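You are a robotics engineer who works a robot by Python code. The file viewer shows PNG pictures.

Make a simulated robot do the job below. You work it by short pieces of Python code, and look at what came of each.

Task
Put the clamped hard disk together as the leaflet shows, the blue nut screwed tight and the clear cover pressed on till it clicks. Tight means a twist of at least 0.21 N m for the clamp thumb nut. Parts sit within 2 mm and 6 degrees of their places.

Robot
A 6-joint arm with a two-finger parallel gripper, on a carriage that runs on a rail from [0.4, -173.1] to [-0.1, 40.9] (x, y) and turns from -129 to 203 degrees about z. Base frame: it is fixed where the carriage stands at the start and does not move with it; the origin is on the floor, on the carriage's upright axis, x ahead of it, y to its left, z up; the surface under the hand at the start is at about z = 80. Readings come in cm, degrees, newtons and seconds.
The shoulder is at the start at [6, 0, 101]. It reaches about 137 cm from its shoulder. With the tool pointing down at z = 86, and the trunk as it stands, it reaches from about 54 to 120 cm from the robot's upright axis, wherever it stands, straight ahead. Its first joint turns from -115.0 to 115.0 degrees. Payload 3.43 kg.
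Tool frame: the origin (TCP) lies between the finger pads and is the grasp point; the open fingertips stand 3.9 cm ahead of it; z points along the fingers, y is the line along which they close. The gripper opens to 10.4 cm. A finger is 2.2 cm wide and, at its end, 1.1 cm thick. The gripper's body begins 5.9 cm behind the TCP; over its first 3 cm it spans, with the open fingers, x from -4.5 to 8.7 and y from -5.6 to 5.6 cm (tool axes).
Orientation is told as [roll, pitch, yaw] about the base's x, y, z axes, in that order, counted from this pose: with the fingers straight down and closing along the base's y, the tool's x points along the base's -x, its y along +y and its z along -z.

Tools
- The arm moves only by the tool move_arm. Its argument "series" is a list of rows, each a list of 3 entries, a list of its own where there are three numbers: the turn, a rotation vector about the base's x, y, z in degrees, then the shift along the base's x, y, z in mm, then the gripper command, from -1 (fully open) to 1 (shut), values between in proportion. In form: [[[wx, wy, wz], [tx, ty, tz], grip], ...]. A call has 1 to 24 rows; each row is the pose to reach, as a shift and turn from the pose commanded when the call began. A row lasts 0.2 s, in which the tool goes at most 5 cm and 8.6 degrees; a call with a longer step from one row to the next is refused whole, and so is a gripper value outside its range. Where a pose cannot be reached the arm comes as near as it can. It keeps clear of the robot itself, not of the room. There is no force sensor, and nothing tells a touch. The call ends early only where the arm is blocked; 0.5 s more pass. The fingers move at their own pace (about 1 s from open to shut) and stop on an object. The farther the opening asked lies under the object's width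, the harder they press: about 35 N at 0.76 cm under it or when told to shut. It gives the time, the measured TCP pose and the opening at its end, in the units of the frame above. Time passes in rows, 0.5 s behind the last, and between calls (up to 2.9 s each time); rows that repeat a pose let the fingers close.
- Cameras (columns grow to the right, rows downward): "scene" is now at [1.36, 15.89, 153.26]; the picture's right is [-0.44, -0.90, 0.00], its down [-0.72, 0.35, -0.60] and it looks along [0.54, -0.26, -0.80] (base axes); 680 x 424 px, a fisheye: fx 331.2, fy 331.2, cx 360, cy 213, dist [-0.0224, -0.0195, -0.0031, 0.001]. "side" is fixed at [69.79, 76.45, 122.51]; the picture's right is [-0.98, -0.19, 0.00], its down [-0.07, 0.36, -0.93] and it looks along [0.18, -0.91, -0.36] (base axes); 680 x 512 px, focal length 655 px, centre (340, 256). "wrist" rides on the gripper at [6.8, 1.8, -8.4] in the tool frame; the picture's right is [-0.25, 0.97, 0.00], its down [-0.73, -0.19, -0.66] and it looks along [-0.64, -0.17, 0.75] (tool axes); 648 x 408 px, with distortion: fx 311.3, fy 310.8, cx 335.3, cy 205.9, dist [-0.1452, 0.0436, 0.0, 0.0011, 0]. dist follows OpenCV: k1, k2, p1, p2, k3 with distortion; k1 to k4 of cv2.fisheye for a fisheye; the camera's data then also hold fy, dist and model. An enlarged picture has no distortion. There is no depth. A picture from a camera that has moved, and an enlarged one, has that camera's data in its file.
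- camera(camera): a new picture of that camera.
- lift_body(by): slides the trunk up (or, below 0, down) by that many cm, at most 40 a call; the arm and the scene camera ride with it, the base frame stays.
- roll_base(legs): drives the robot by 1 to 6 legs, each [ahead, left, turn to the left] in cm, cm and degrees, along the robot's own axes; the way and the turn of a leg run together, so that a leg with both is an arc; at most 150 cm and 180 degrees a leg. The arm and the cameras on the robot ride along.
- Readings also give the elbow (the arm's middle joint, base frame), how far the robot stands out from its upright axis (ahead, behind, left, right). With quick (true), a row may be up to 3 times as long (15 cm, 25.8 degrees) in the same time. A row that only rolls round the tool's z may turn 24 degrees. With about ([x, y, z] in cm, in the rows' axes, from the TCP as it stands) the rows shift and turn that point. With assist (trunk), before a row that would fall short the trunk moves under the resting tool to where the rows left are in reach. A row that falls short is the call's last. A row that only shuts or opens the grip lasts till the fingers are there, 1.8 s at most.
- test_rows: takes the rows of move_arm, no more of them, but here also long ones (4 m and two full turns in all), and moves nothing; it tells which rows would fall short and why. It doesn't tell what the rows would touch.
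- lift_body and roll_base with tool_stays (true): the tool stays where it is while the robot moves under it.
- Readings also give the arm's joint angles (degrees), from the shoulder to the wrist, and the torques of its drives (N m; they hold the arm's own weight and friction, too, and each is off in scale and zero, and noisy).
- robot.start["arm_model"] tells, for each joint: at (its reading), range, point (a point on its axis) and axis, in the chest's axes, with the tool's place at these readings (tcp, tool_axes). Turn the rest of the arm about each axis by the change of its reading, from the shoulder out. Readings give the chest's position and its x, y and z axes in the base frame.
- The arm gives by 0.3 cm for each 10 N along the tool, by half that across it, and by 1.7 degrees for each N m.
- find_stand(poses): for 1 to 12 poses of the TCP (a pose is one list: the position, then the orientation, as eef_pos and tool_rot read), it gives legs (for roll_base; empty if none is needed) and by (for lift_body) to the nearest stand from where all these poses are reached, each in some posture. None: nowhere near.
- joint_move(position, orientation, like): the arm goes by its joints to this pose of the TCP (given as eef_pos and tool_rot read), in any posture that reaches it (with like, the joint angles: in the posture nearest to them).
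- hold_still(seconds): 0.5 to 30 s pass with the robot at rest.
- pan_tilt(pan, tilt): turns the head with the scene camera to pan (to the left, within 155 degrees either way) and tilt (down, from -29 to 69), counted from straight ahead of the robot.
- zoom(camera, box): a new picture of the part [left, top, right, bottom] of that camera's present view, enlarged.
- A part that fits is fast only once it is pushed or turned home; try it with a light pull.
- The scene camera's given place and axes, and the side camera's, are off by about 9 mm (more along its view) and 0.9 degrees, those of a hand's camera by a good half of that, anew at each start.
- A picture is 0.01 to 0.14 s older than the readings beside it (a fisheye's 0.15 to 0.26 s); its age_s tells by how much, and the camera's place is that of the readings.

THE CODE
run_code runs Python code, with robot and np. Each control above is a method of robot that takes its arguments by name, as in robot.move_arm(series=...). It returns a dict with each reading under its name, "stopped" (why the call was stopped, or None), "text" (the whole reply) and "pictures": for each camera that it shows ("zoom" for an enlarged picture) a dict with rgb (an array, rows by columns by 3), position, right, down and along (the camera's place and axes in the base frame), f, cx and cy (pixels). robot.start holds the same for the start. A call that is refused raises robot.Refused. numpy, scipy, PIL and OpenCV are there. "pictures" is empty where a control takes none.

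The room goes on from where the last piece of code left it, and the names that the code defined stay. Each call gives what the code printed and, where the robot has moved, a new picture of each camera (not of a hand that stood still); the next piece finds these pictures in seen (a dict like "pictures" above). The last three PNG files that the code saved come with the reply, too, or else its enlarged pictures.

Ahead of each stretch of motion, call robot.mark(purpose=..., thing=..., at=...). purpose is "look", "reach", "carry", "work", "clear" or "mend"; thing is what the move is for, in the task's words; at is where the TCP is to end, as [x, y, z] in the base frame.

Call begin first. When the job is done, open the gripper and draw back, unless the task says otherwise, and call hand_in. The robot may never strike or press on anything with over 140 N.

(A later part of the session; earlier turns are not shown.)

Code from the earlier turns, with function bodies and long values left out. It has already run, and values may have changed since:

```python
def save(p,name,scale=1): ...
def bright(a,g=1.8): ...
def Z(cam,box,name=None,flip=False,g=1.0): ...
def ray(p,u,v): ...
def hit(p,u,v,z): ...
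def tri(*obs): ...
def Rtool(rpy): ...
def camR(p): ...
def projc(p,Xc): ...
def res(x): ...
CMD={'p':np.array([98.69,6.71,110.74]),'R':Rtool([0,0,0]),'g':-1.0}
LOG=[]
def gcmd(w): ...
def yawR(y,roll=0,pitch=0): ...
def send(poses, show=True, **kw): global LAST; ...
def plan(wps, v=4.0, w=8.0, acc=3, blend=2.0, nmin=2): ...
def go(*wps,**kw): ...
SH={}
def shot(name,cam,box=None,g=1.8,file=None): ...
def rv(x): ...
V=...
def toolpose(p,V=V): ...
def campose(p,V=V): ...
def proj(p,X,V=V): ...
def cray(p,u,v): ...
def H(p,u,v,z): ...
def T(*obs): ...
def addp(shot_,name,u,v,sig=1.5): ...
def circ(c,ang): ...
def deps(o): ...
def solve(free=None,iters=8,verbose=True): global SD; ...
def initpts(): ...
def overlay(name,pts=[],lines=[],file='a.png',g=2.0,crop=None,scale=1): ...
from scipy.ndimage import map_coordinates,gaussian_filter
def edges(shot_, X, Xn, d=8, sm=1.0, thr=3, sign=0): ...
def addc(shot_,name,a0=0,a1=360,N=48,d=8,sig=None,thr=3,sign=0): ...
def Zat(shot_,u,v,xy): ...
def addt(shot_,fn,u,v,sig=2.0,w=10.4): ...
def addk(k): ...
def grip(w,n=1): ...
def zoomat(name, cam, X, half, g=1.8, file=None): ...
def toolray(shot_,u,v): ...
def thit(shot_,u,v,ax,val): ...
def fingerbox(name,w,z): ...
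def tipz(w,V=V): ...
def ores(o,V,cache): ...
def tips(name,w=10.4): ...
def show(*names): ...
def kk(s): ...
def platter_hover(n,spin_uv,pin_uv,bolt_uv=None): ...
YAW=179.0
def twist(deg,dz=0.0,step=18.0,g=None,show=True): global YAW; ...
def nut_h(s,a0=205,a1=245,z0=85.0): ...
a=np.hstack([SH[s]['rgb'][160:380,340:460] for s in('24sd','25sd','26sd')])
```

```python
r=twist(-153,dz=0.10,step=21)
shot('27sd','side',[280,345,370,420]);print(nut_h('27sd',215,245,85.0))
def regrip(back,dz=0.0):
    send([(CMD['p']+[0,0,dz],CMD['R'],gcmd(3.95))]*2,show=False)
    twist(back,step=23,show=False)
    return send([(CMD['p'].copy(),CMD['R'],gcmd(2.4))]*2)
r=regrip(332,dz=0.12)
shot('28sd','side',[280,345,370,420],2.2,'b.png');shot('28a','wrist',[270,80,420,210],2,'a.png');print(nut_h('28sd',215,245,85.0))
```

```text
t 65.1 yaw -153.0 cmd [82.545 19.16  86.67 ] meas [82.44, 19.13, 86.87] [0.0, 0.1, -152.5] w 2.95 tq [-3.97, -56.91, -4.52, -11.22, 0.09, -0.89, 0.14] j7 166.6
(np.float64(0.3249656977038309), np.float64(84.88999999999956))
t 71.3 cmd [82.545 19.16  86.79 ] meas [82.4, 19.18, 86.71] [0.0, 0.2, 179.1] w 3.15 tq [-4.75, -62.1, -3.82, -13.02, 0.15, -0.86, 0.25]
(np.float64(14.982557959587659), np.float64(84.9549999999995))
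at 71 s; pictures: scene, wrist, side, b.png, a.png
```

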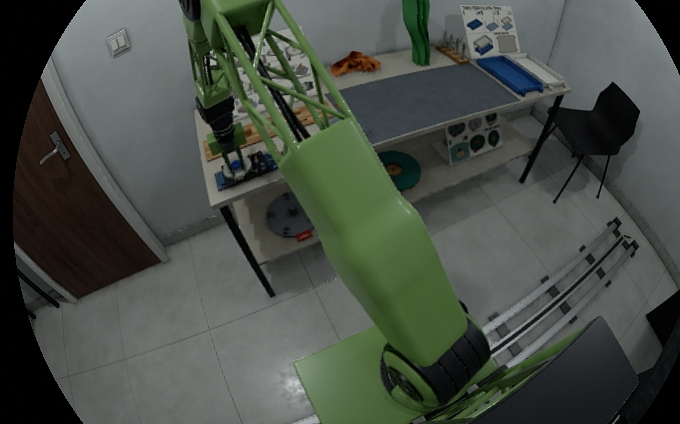

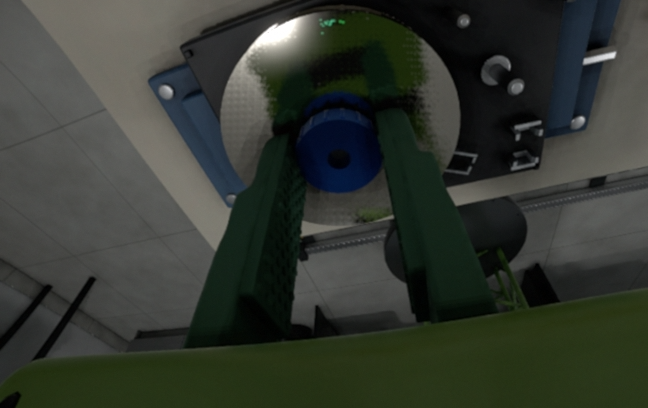

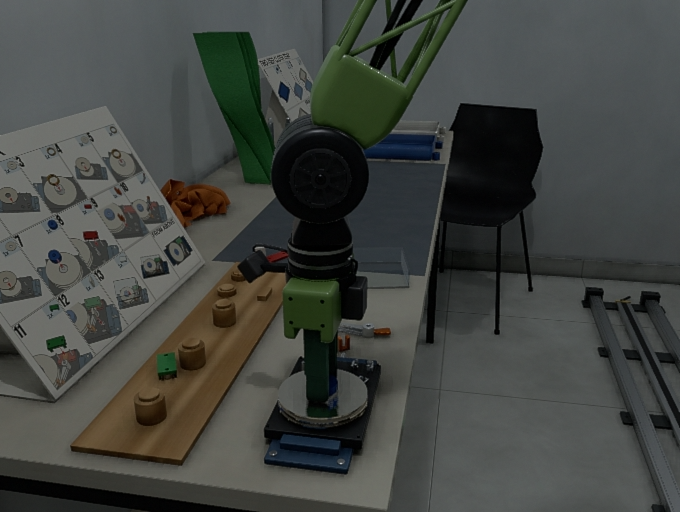

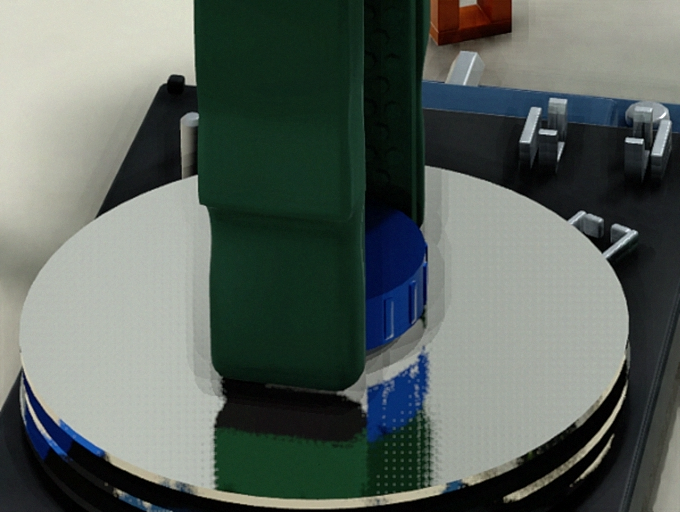

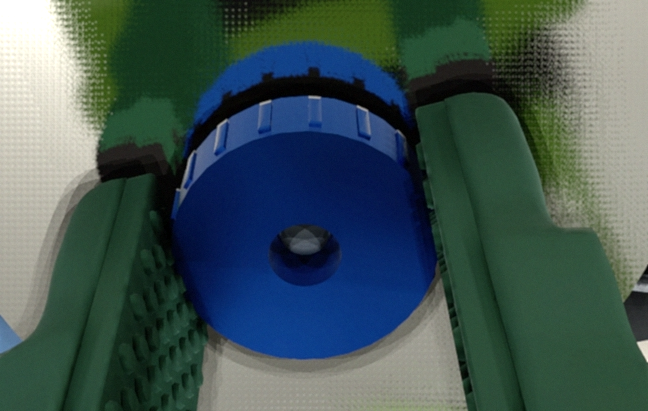

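```python
r=twist(-332,dz=-0.2,step=22)
if not r['stopped'] and abs(r['tool_rot'][2]+153)<1.2:
    r=regrip(332,dz=0.12)
shot('29sd','side',[280,345,370,420],2.2,'b.png');shot('29a','wrist',[270,80,420,210],2,'a.png');print(nut_h('29sd',215,245,85.0))
```

```text
t 75.7 yaw -153.0 cmd [82.545 19.16  86.59 ] meas [82.47, 19.2, 86.54] [-0.1, 0.0, -152.9] w 3.15 tq [-4.08, -62.65, -4.32, -12.76, 0.08, -0.91, 0.17] j7 167.1
t 82.0 cmd [82.545 19.16  86.71 ] meas [82.56, 19.12, 86.72] [0.0, 0.0, 179.2] w 3.15 tq [-3.05, -60.64, -4.1, -11.83, 0.14, -0.64, 0.21]
(np.float64(13.826518604652836), np.float64(84.8399999999996))
at 82 s; pictures: scene, wrist, side, b.png, a.png
```

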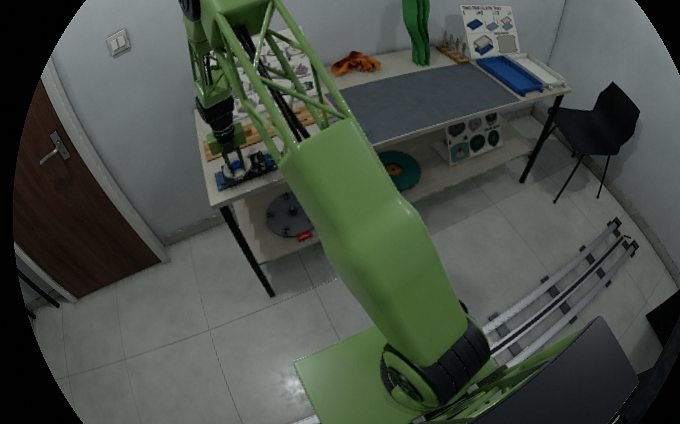

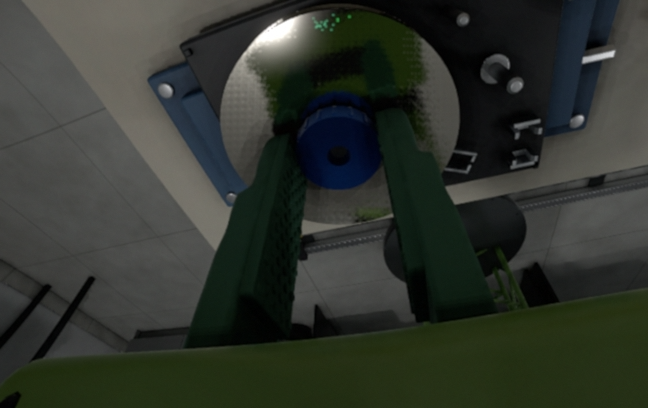

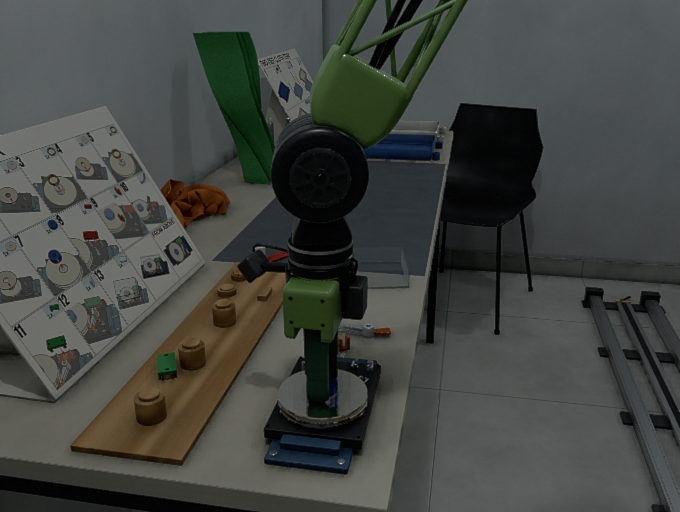

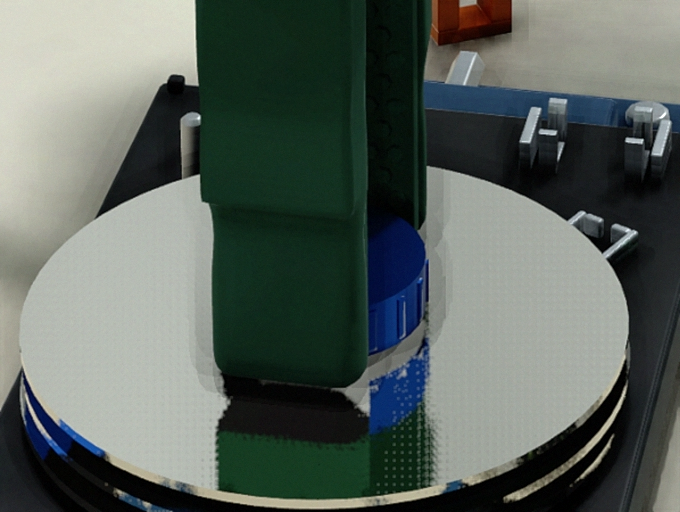

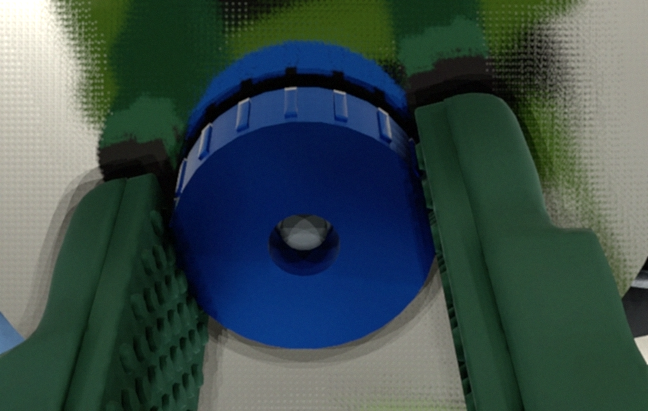

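```python
r=twist(-332,dz=-0.14,step=22)
if not r['stopped'] and abs(r['tool_rot'][2]+153)<0.9 and r['joint torques'][-1]<0.4:
    r=regrip(332,dz=0.10)
shot('30sd','side',[280,345,370,420],2.2,'b.png');shot('30a','wrist',[270,80,420,210],2,'a.png');print(nut_h('30sd',215,245,84.8))
shot('30z','side',[315,372,350,412],3,'c.png')
```

```text
t 86.4 yaw -153.0 cmd [82.545 19.16  86.57 ] meas [82.47, 19.17, 86.71] [0.0, 0.1, -153.2] w 3.15 tq [-3.65, -57.49, -3.71, -11.21, 0.2, -0.62, -0.1] j7 167.5
t 92.4 cmd [82.545 19.16  86.67 ] meas [82.49, 19.17, 86.71] [0.0, -0.1, 179.2] w 2.95 tq [-4.2, -59.95, -4.08, -12.03, 0.17, -0.74, 0.21]
(np.float64(13.514427146087922), np.float64(84.72499999999953))
at 92 s; pictures: scene, wrist, side, b.png, a.png, c.png
```

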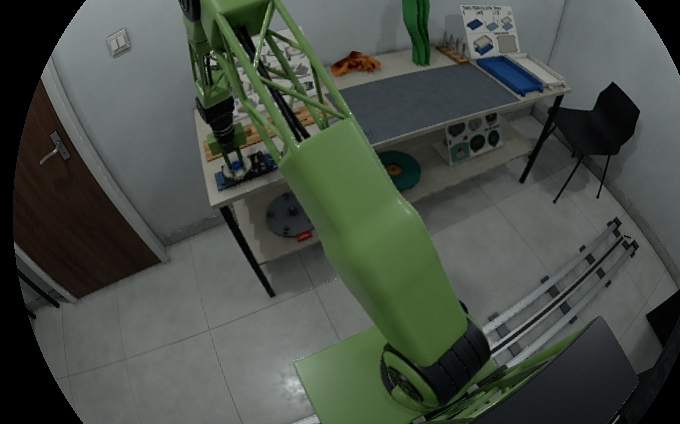

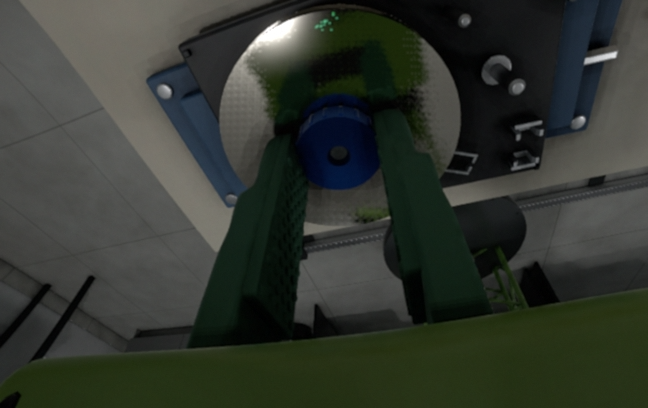

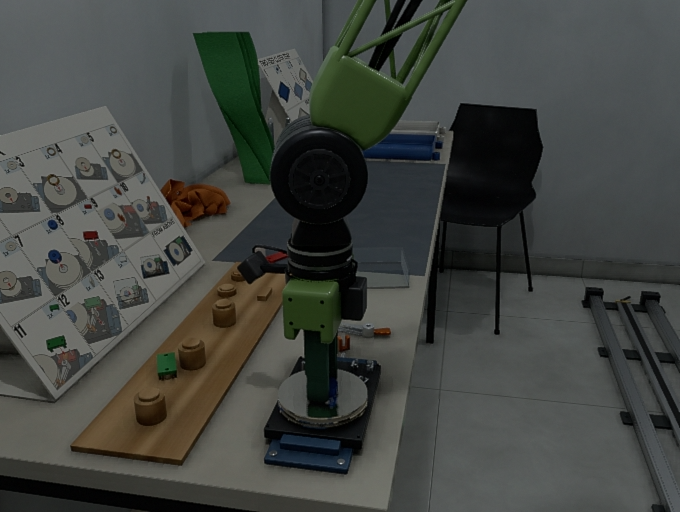

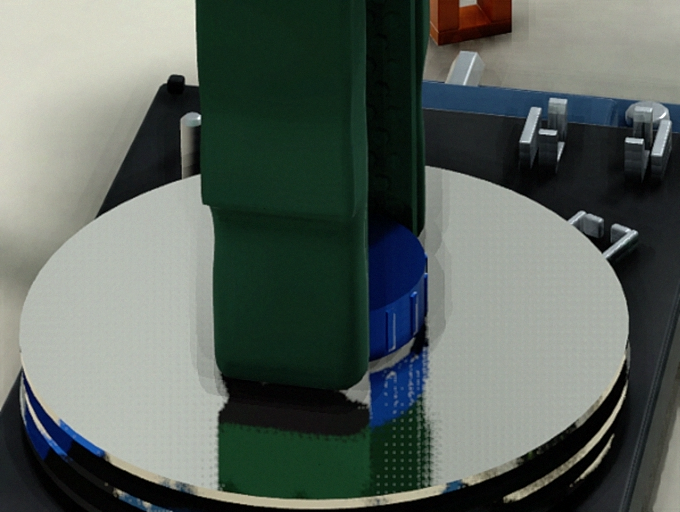

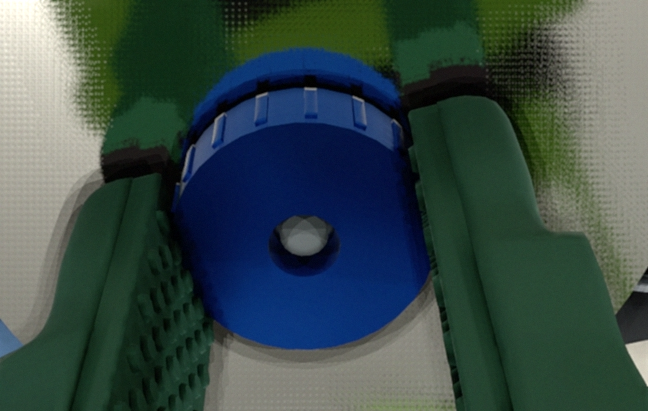

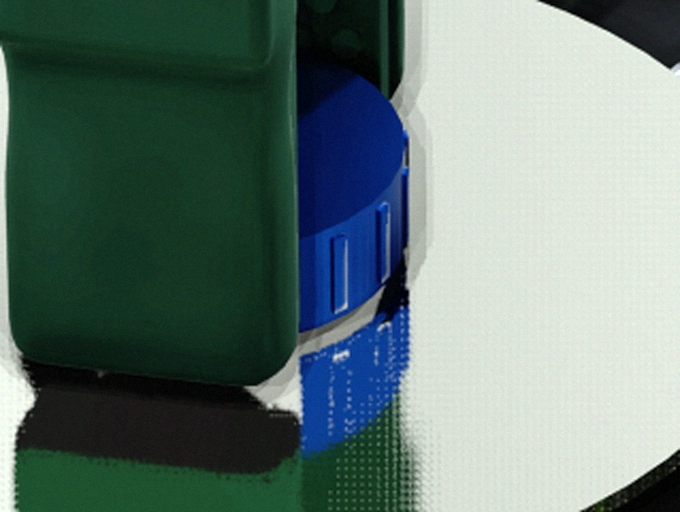

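```python
r=twist(-250,dz=-0.10,step=22)
shot('31z','side',[300,372,350,412],3,'c.png');shot('31a','wrist',[270,80,420,210],2,'a.png')
```

```text
t 95.8 yaw -71.0 cmd [82.545 19.16  86.57 ] meas [82.4, 19.19, 86.49] [0.0, -0.1, -71.3] w 2.95 tq [-3.76, -60.02, -4.3, -11.51, 0.05, -0.8, -0.01] j7 85.8
at 96 s; pictures: scene, wrist, side, c.png, a.png
```

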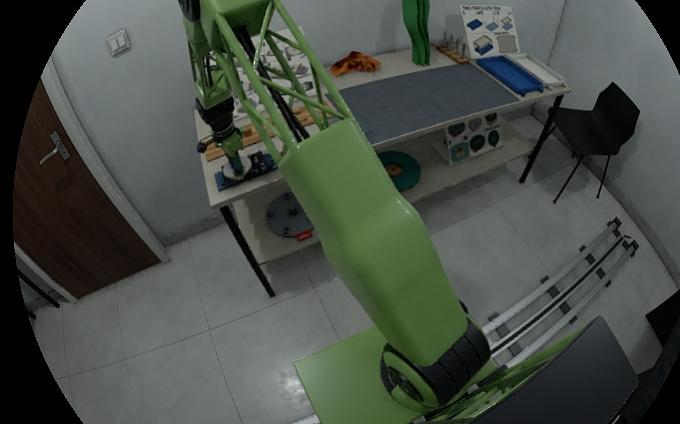

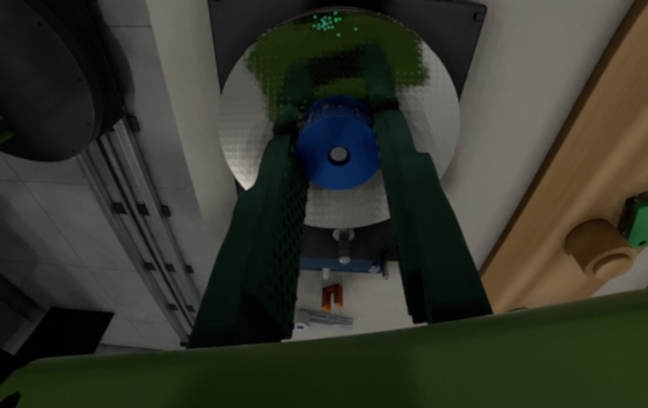

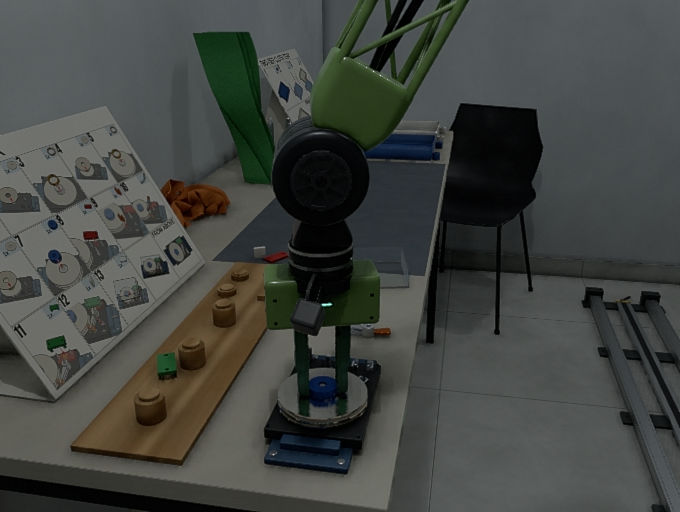

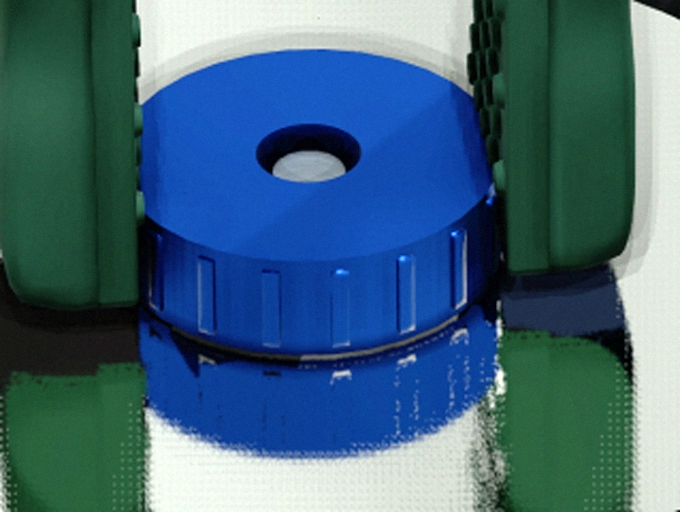

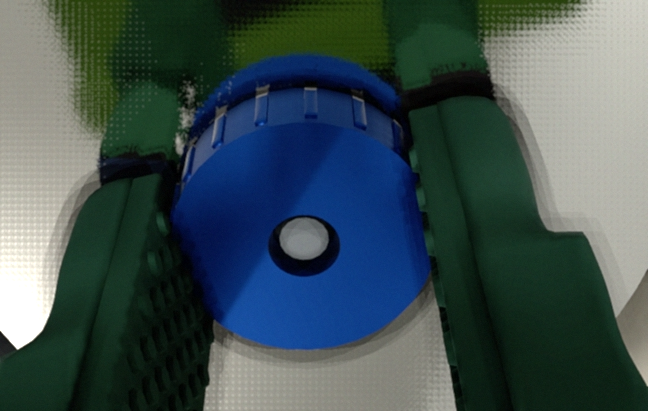

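```python
r=regrip(250,dz=0.08)
r=twist(-80,dz=-0.04,step=22)
shot('32z','side',[300,372,350,412],3,'c.png');shot('32a','wrist',[270,80,420,210],2,'a.png')
```

```text
t 101.2 cmd [82.545 19.16  86.65 ] meas [82.44, 19.28, 86.48] [0.0, -0.1, 179.0] w 3.21 tq [-3.29, -59.86, -3.69, -11.79, 0.03, -0.81, 0.2]
t 102.7 yaw 99.0 cmd [82.545 19.16  86.61 ] meas [82.45, 19.29, 86.45] [0.0, -0.1, 99.0] w 3.21 tq [-3.92, -60.01, -4.64, -11.49, 0.06, -0.84, 0.16] j7 -85.1
at 103 s; pictures: scene, wrist, side, c.png, a.png
```

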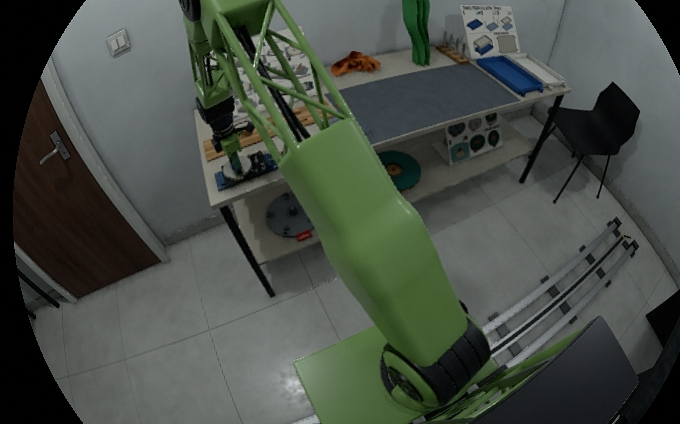

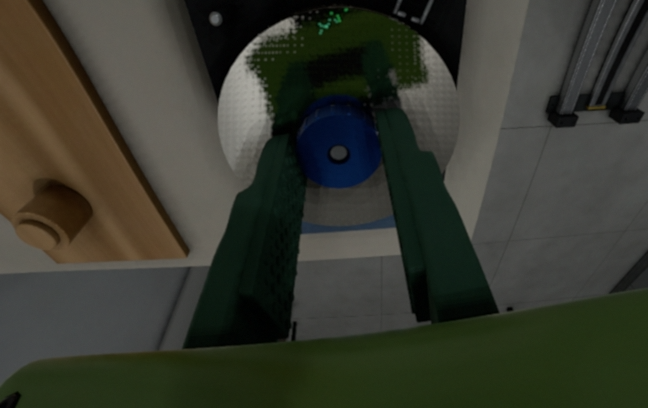

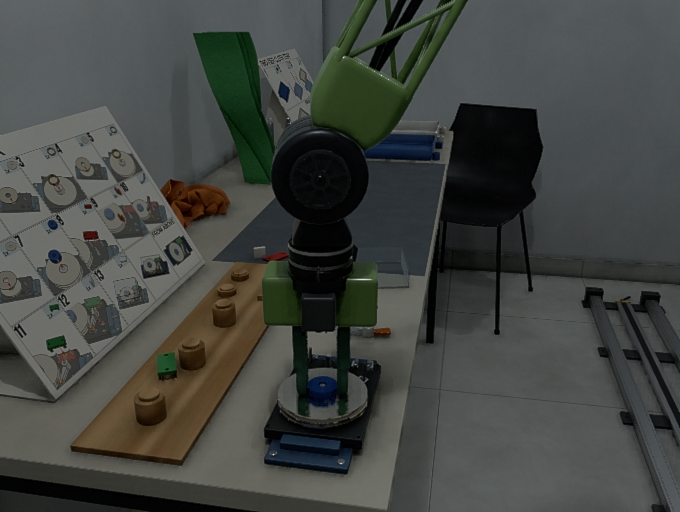

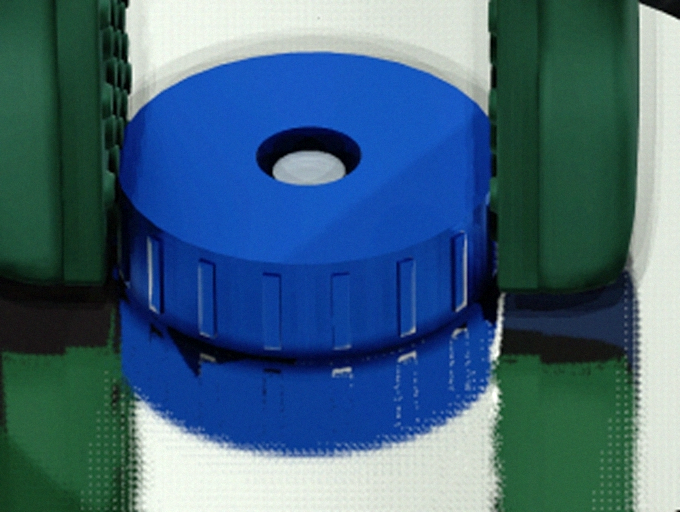

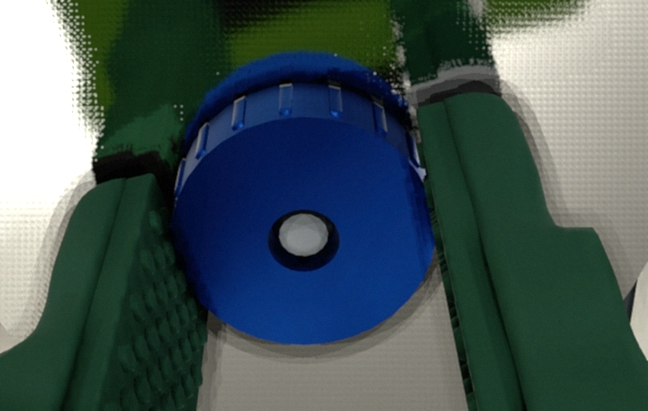

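```python
def ribs(s):
    im=SH[s]['rgb'].astype(float).sum(2); ang=np.radians(np.arange(-50,50.1,0.25))
    # arc through the ribs on the near side of the nut, in picture coordinates
    pr=0
    for rr in(128,132,136): pr=pr+map_coordinates(im,[231-rr*np.cos(ang),304+rr*1.06*np.sin(ang)],order=1)
    pr=pr-gaussian_filter(pr,14); return pr
ref=ribs('32a')
for i in range(8):
    r=twist(-10,step=10)
    s='33a%d'%i; shot(s,'wrist',[270,80,420,210])
    cur=ribs(s); sh=np.arange(-36,37); cc=[np.dot(ref[40:-40],np.roll(cur,-j)[40:-40]) for j in sh]; slip=sh[int(np.argmax(cc))]*0.25
    print('  slip deg',slip)
    if r['stopped'] or abs(r['joint torques'][-1]-0.17)>0.38 or abs(slip)>2: break
save(bright(SH[s]['rgb'],2),'a.png');shot('33z','side',[300,372,350,412],3,'c.png')
```

```text
t 103.3 yaw 89.0 cmd [82.545 19.16  86.61 ] meas [82.45, 19.29, 86.45] [0.0, -0.1, 88.9] w 3.21 tq [-3.63, -60.48, -4.38, -11.88, 0.02, -0.73, 0.2] j7 -75.0
  slip deg 0.0
t 103.9 yaw 79.0 cmd [82.545 19.16  86.61 ] meas [82.45, 19.29, 86.45] [0.0, -0.1, 79.0] w 3.21 tq [-3.78, -60.15, -4.32, -11.36, 0.0, -0.72, 0.05] j7 -65.1
  slip deg 0.0
t 105.0 yaw 69.0 cmd [82.545 19.16  86.61 ] meas [82.37, 19.36, 86.65] [0.0, -0.1, 68.9] w 3.21 tq [-3.87, -61.79, -4.62, -12.6, 0.1, -0.83, 0.27] j7 -55.0
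  slip deg 0.0
t 106.2 yaw 59.0 cmd [82.545 19.16  86.61 ] meas [82.37, 19.36, 86.65] [0.0, -0.1, 58.9] w 3.21 tq [-3.81, -64.66, -3.84, -13.76, 0.15, -0.93, 0.2] j7 -45.1
  slip deg 0.0
t 106.9 yaw 49.0 cmd [82.545 19.16  86.61 ] meas [82.37, 19.36, 86.65] [0.0, -0.1, 49.0] w 3.21 tq [-3.43, -64.42, -4.06, -14.09, 0.14, -0.92, 0.2] j7 -35.0
  slip deg 0.0
t 107.5 yaw 39.0 cmd [82.545 19.16  86.61 ] meas [82.37, 19.35, 86.64] [0.0, -0.1, 38.9] w 3.21 tq [-3.48, -64.55, -4.01, -13.37, 0.14, -0.98, 0.21] j7 -24.9
  slip deg 0.25
t 108.0 yaw 29.0 cmd [82.545 19.16  86.61 ] meas [82.37, 19.35, 86.64] [0.0, -0.1, 29.0] w 3.21 tq [-3.59, -64.44, -3.89, -14.07, 0.14, -0.85, 0.21] j7 -15.0
  slip deg 0.0
t 108.7 yaw 19.0 cmd [82.545 19.16  86.61 ] meas [82.37, 19.35, 86.64] [0.0, 0.0, 18.9] w 3.21 tq [-3.79, -64.57, -3.97, -14.02, 0.15, -0.94, 0.22] j7 -4.8
  slip deg 0.0
at 109 s; pictures: scene, wrist, side, a.png, c.png
```

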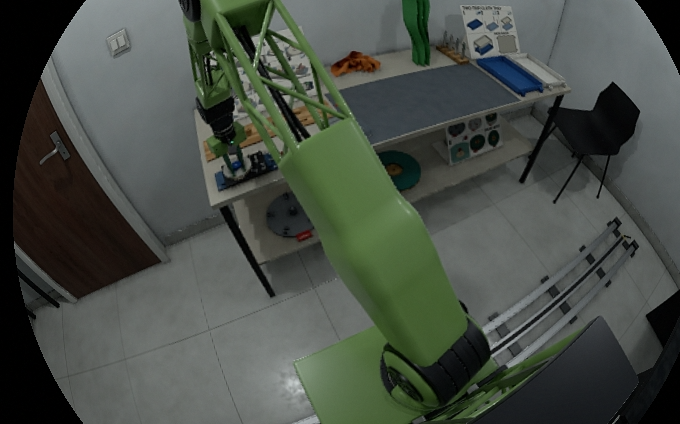

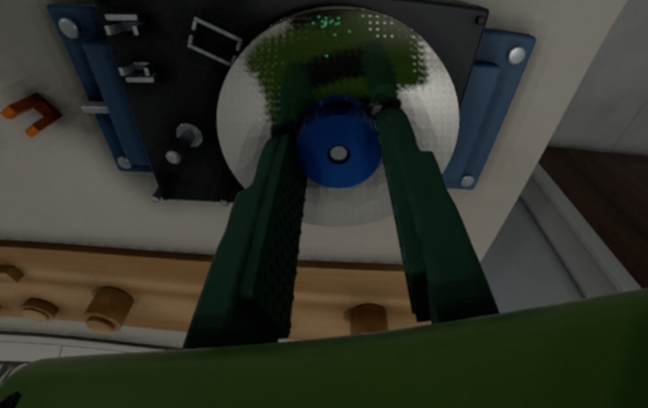

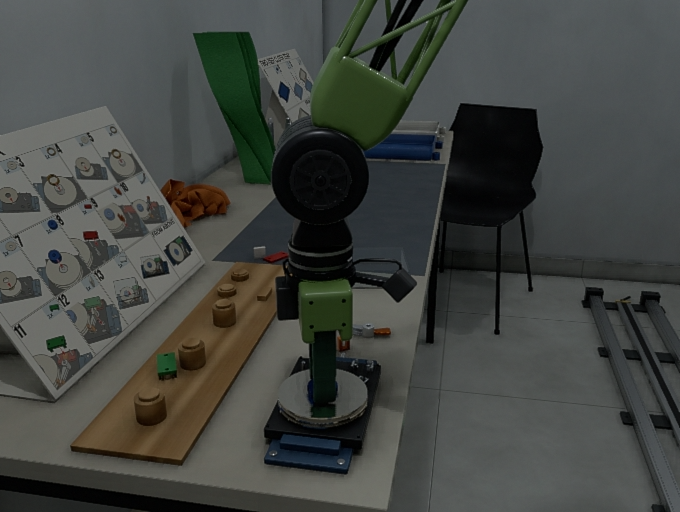

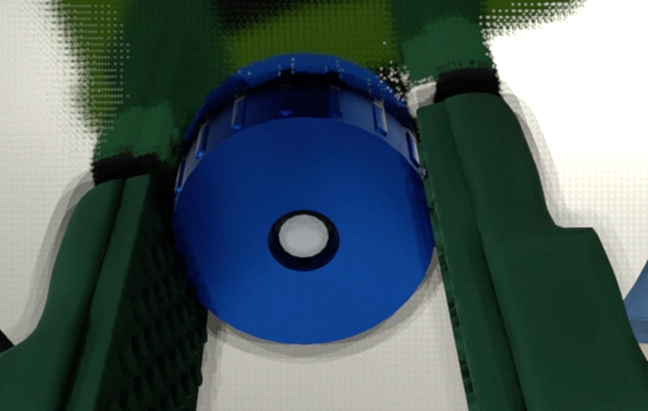

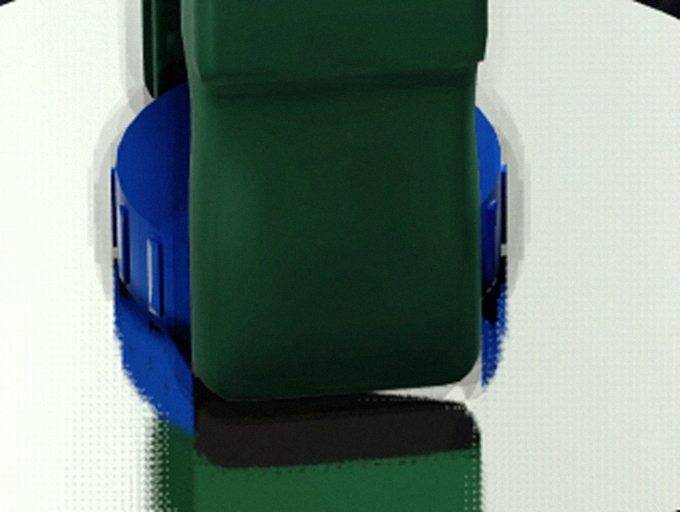

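```python
a=np.hstack([SH[s]['rgb'][195:280,260:350] for s in('32a','33a0','33a1','33a7')]);save(bright(a,2.0),'a.png',3)
b=np.hstack([SH[s]['rgb'][150:400,100:200] for s in('31z','32z','33z')]);save(bright(b,3.0),'b.png',3)
shot('33s','wrist',[318,135,360,170],2,'c.png')
```

```text
at 109 s; pictures: a.png, b.png, c.png
```

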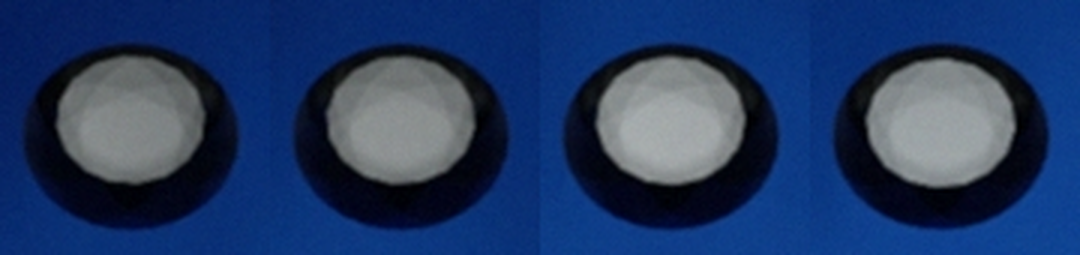

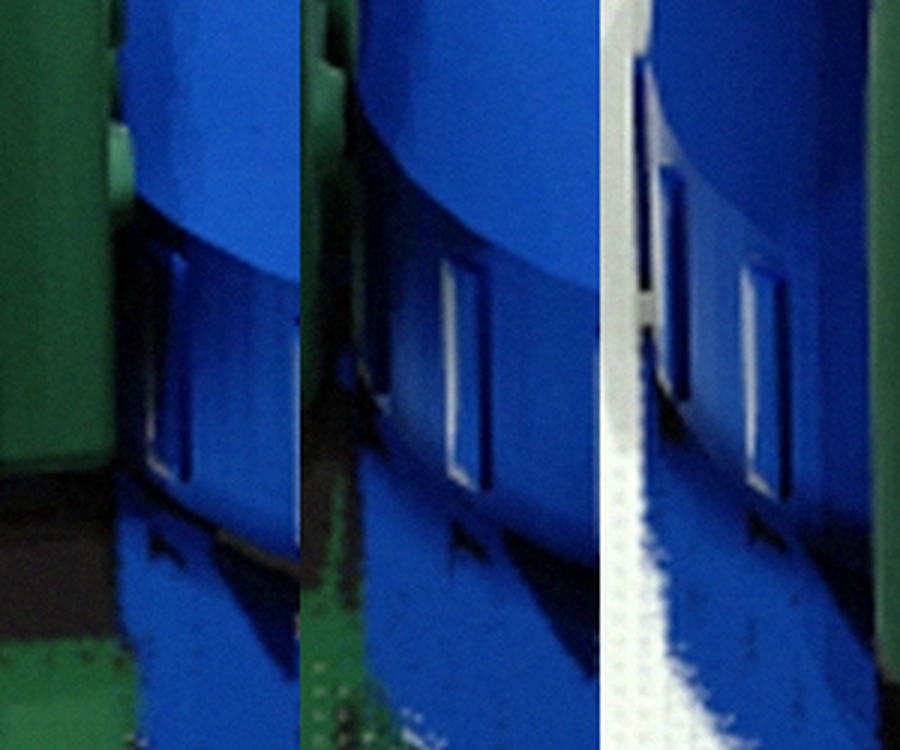

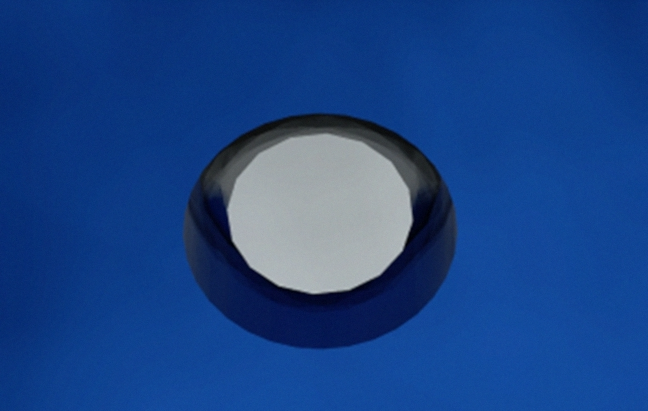

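```python
for i in range(8):
    r=twist(-15,step=15,dz=-0.015)
    s='34a%d'%i; shot(s,'wrist',[270,80,420,210])
    cur=ribs(s); sh=np.arange(-36,37); cc=[np.dot(ref[40:-40],np.roll(cur,-j)[40:-40]) for j in sh]; slip=sh[int(np.argmax(cc))]*0.25
    print('  slip deg',slip)
    if r['stopped'] or abs(r['joint torques'][-1]-0.19)>0.33 or abs(slip)>2: break
save(bright(SH[s]['rgb'],2),'a.png');shot('34z','side',[300,372,350,412],3,'c.png')
```

```text
t 109.3 yaw 4.0 cmd [82.545 19.16  86.595] meas [82.37, 19.35, 86.63] [0.0, -0.1, 3.8] w 3.21 tq [-3.59, -64.21, -4.19, -13.72, 0.1, -0.98, 0.23] j7 10.1
  slip deg 0.0
t 109.8 yaw -11.0 cmd [82.545 19.16  86.58 ] meas [82.37, 19.35, 86.63] [0.0, 0.0, -11.1] w 3.21 tq [-4.02, -64.21, -4.59, -13.5, 0.24, -0.86, 0.18] j7 25.2
  slip deg 0.0
t 110.5 yaw -26.0 cmd [82.545 19.16  86.565] meas [82.37, 19.34, 86.62] [0.1, 0.0, -26.0] w 3.21 tq [-3.81, -64.43, -4.12, -13.85, 0.2, -0.92, 0.2] j7 40.1
  slip deg -0.25
t 111.0 yaw -41.0 cmd [82.545 19.16  86.55 ] meas [82.39, 19.33, 86.69] [-0.1, 0.0, -40.7] w 3.15 tq [-4.34, -63.76, -4.59, -12.38, 0.14, -0.98, 0.31] j7 54.8
  slip deg 7.75
at 111 s; pictures: scene, wrist, side, a.png, c.png
```

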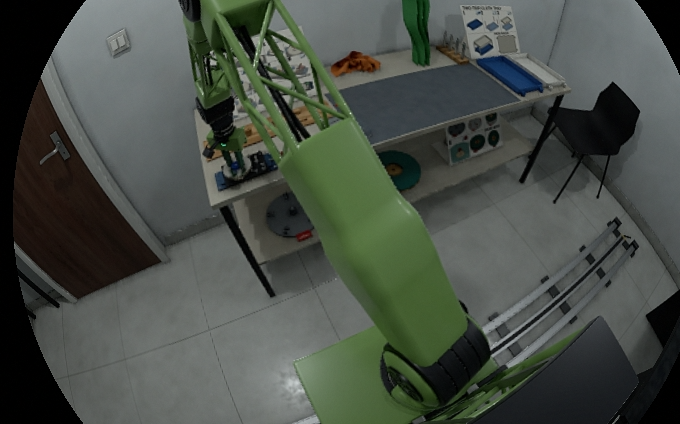

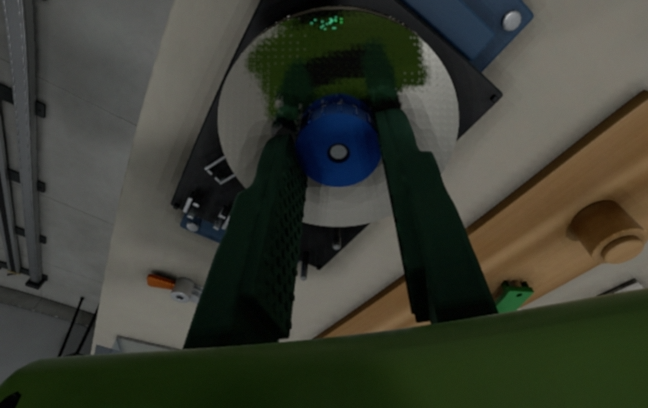

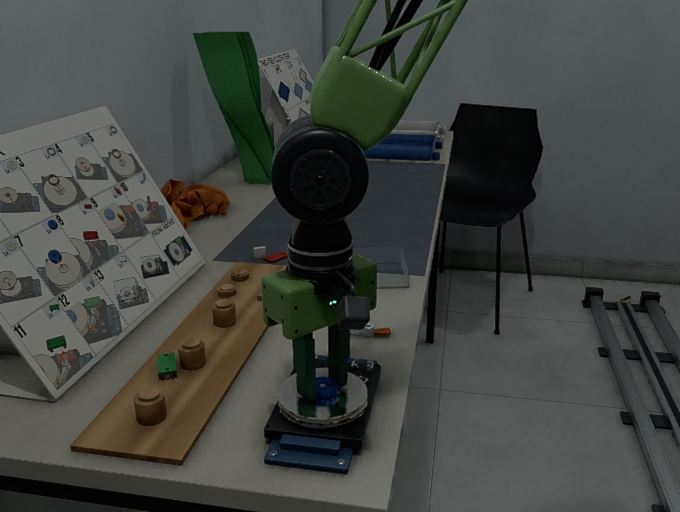

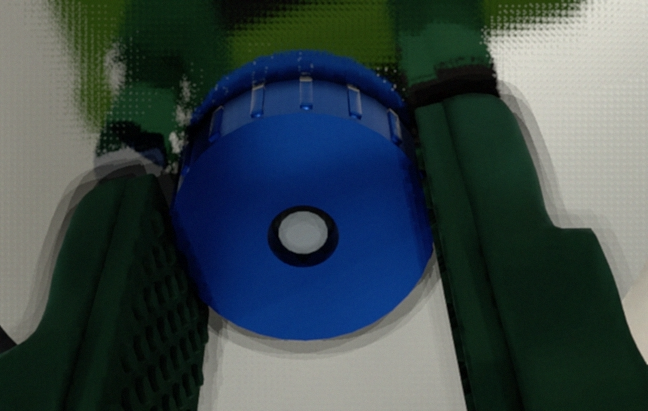

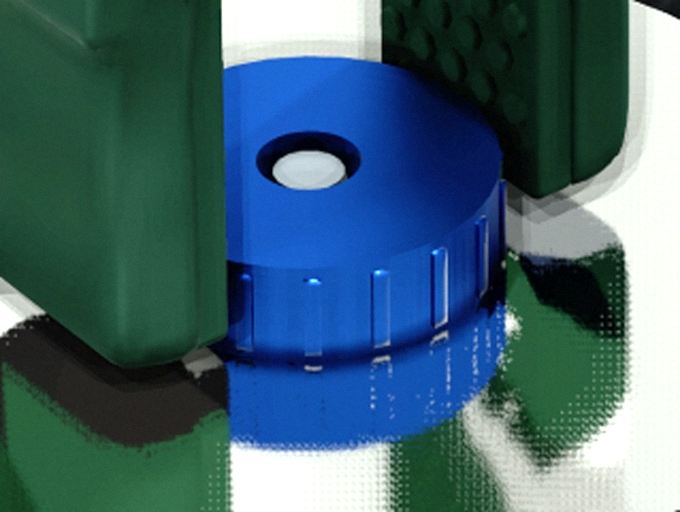

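```python
r=send([(CMD['p'].copy(),CMD['R'],1.0)]*2)
shot('35z0','side',[300,372,350,412]);shot('35a0','wrist',[270,80,420,210])
r=twist(-6,step=6)
shot('35z1','side',[300,372,350,412]);shot('35a1','wrist',[270,80,420,210])
b=np.vstack([SH[s]['rgb'][230:390,200:520] for s in('34z','35z0','35z1')]);save(bright(b,3.0),'b.png',2)
a=np.vstack([SH[s]['rgb'][50:170,160:450] for s in('34a3','35a0','35a1')]);save(bright(a,2.5),'a.png',2.5)
```

```text
t 111.6 cmd [82.545 19.16  86.55 ] meas [82.39, 19.33, 86.68] [-0.1, 0.0, -40.7] w 3.15 tq [-3.9, -62.84, -4.63, -12.72, 0.24, -1.12, 0.2]
t 112.7 yaw -47.0 cmd [82.545 19.16  86.55 ] meas [82.39, 19.32, 86.7] [0.0, 0.0, -47.1] w 3.04 tq [-3.52, -59.67, -4.66, -11.43, 0.13, -1.0, 0.11] j7 61.3
at 113 s; pictures: scene, wrist, side, b.png, a.png
```

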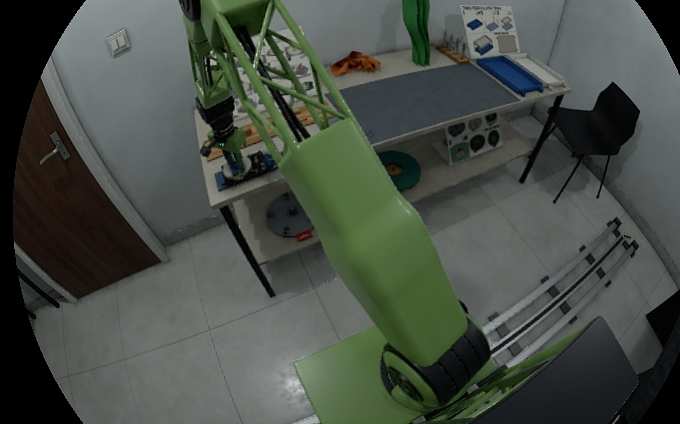

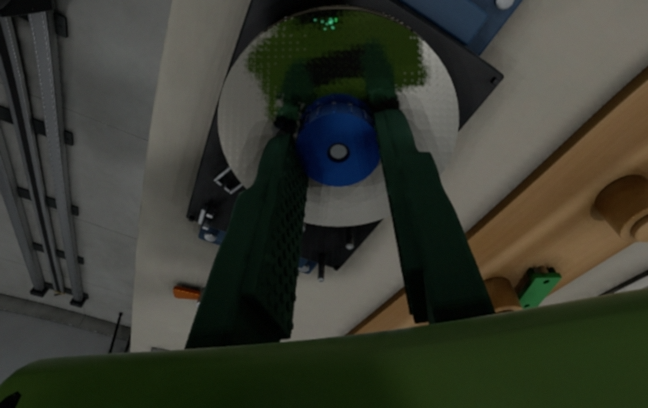

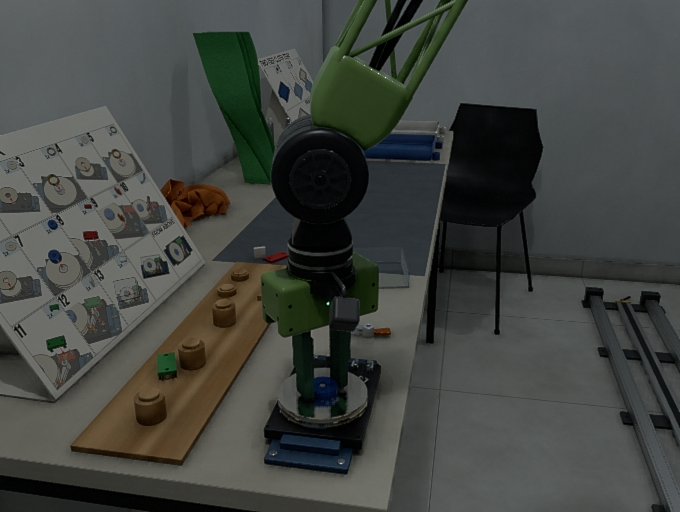

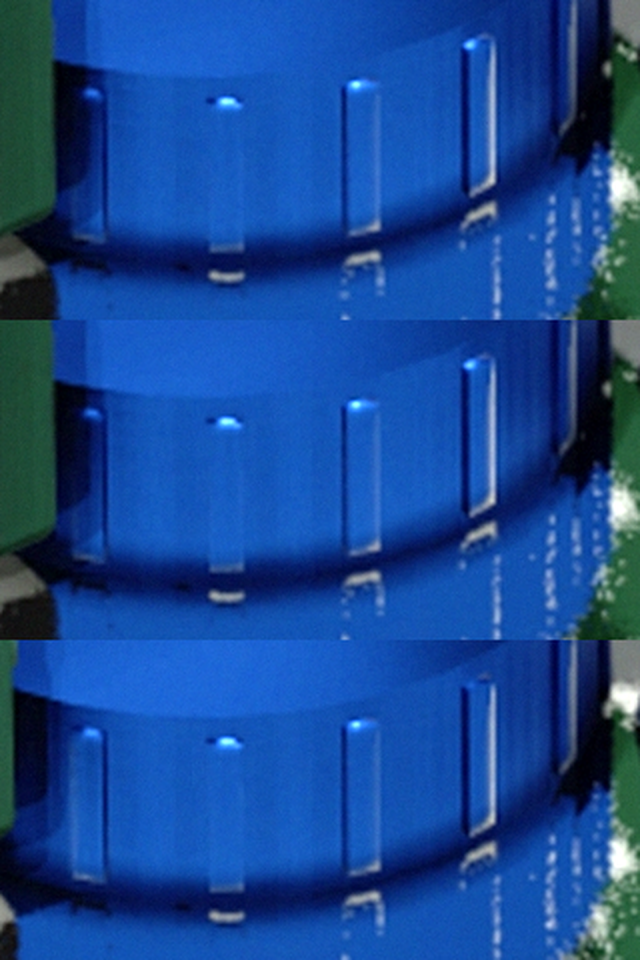

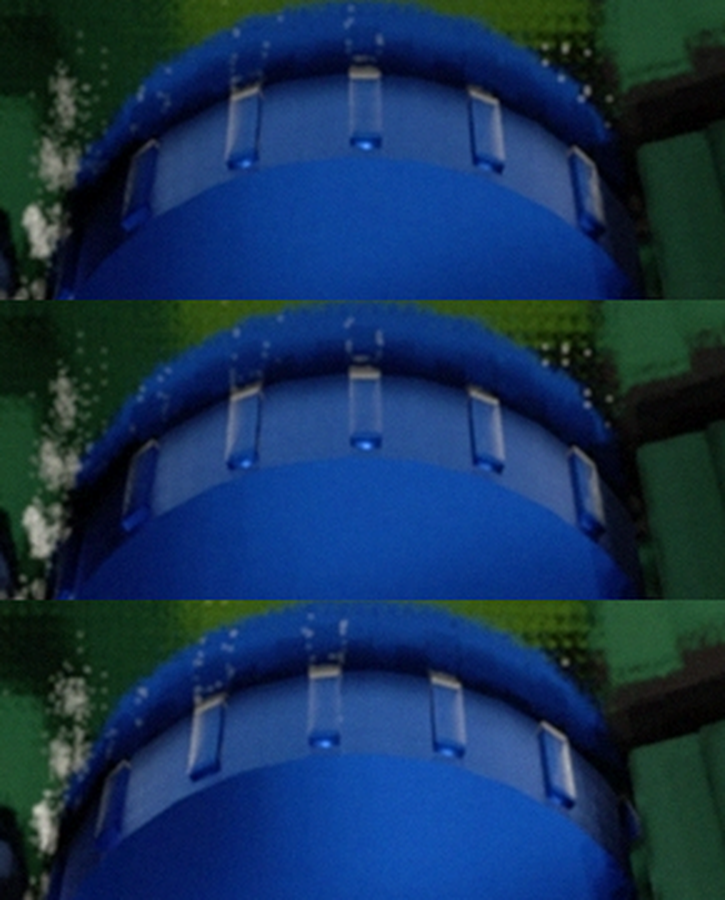

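```python
r=twist(-9,step=5)
shot('36z','side',[300,372,350,412]);shot('36a','wrist',[270,80,420,210])
b=np.vstack([SH[s]['rgb'][230:390,200:520] for s in('35z1','36z')]);save(bright(b,3.0),'b.png',2)
```

```text
t 113.8 yaw -56.0 cmd [82.545 19.16  86.55 ] meas [82.39, 19.31, 86.69] [0.0, -0.1, -55.6] w 2.96 tq [-3.62, -62.3, -4.06, -12.97, 0.39, -0.73, 0.47] j7 69.8
at 114 s; pictures: scene, wrist, side, b.png
```

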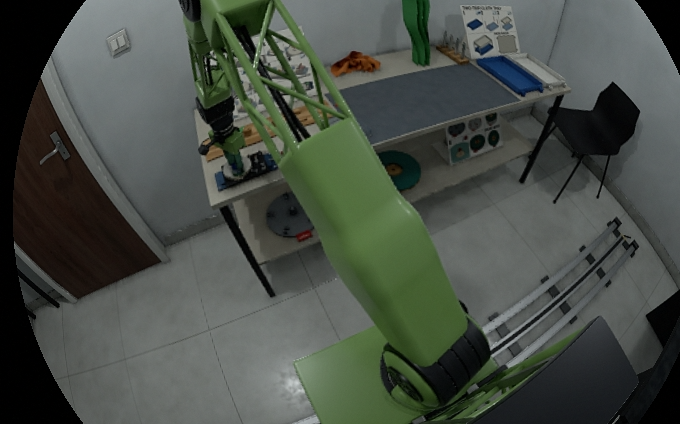

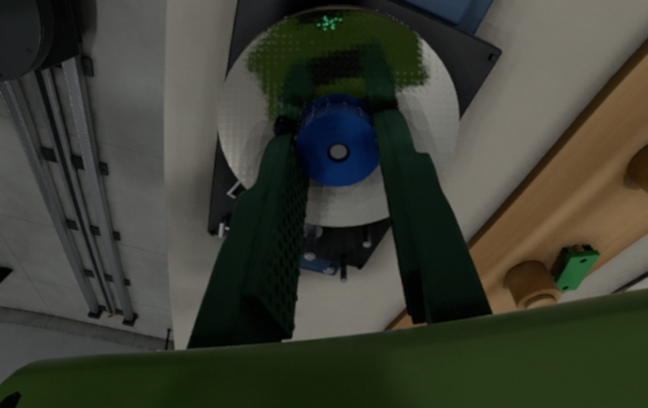

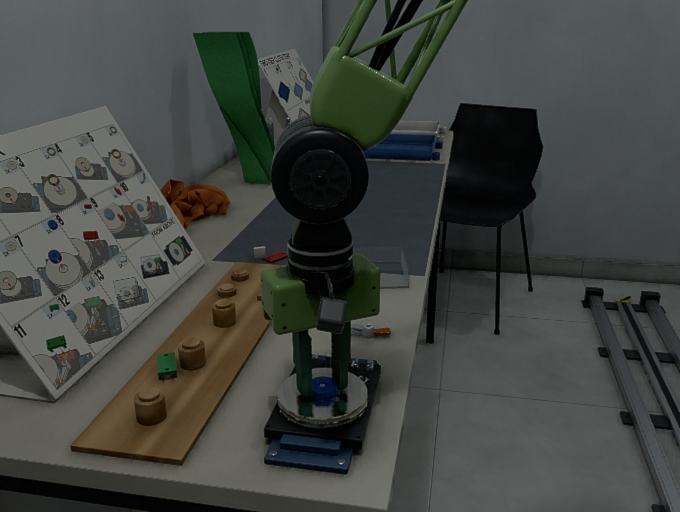

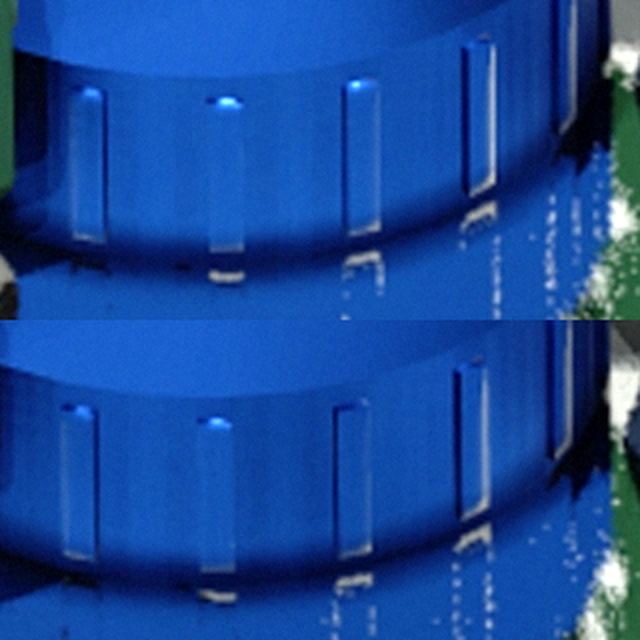

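```python
r=twist(-4,step=4)
shot('37z','side',[300,372,350,412])
b=np.vstack([SH[s]['rgb'][230:390,200:520] for s in('35z1','36z','37z')]);save(bright(b,3.0),'b.png',2)
shot('37g','wrist',[490,225,620,320],2.2,'a.png')
```

```text
t 114.7 yaw -60.0 cmd [82.545 19.16  86.55 ] meas [82.39, 19.31, 86.68] [0.0, -0.1, -59.3] w 2.96 tq [-3.55, -60.41, -4.34, -10.96, 0.31, -0.92, 0.53] j7 73.6
at 115 s; pictures: scene, wrist, side, b.png, a.png
```

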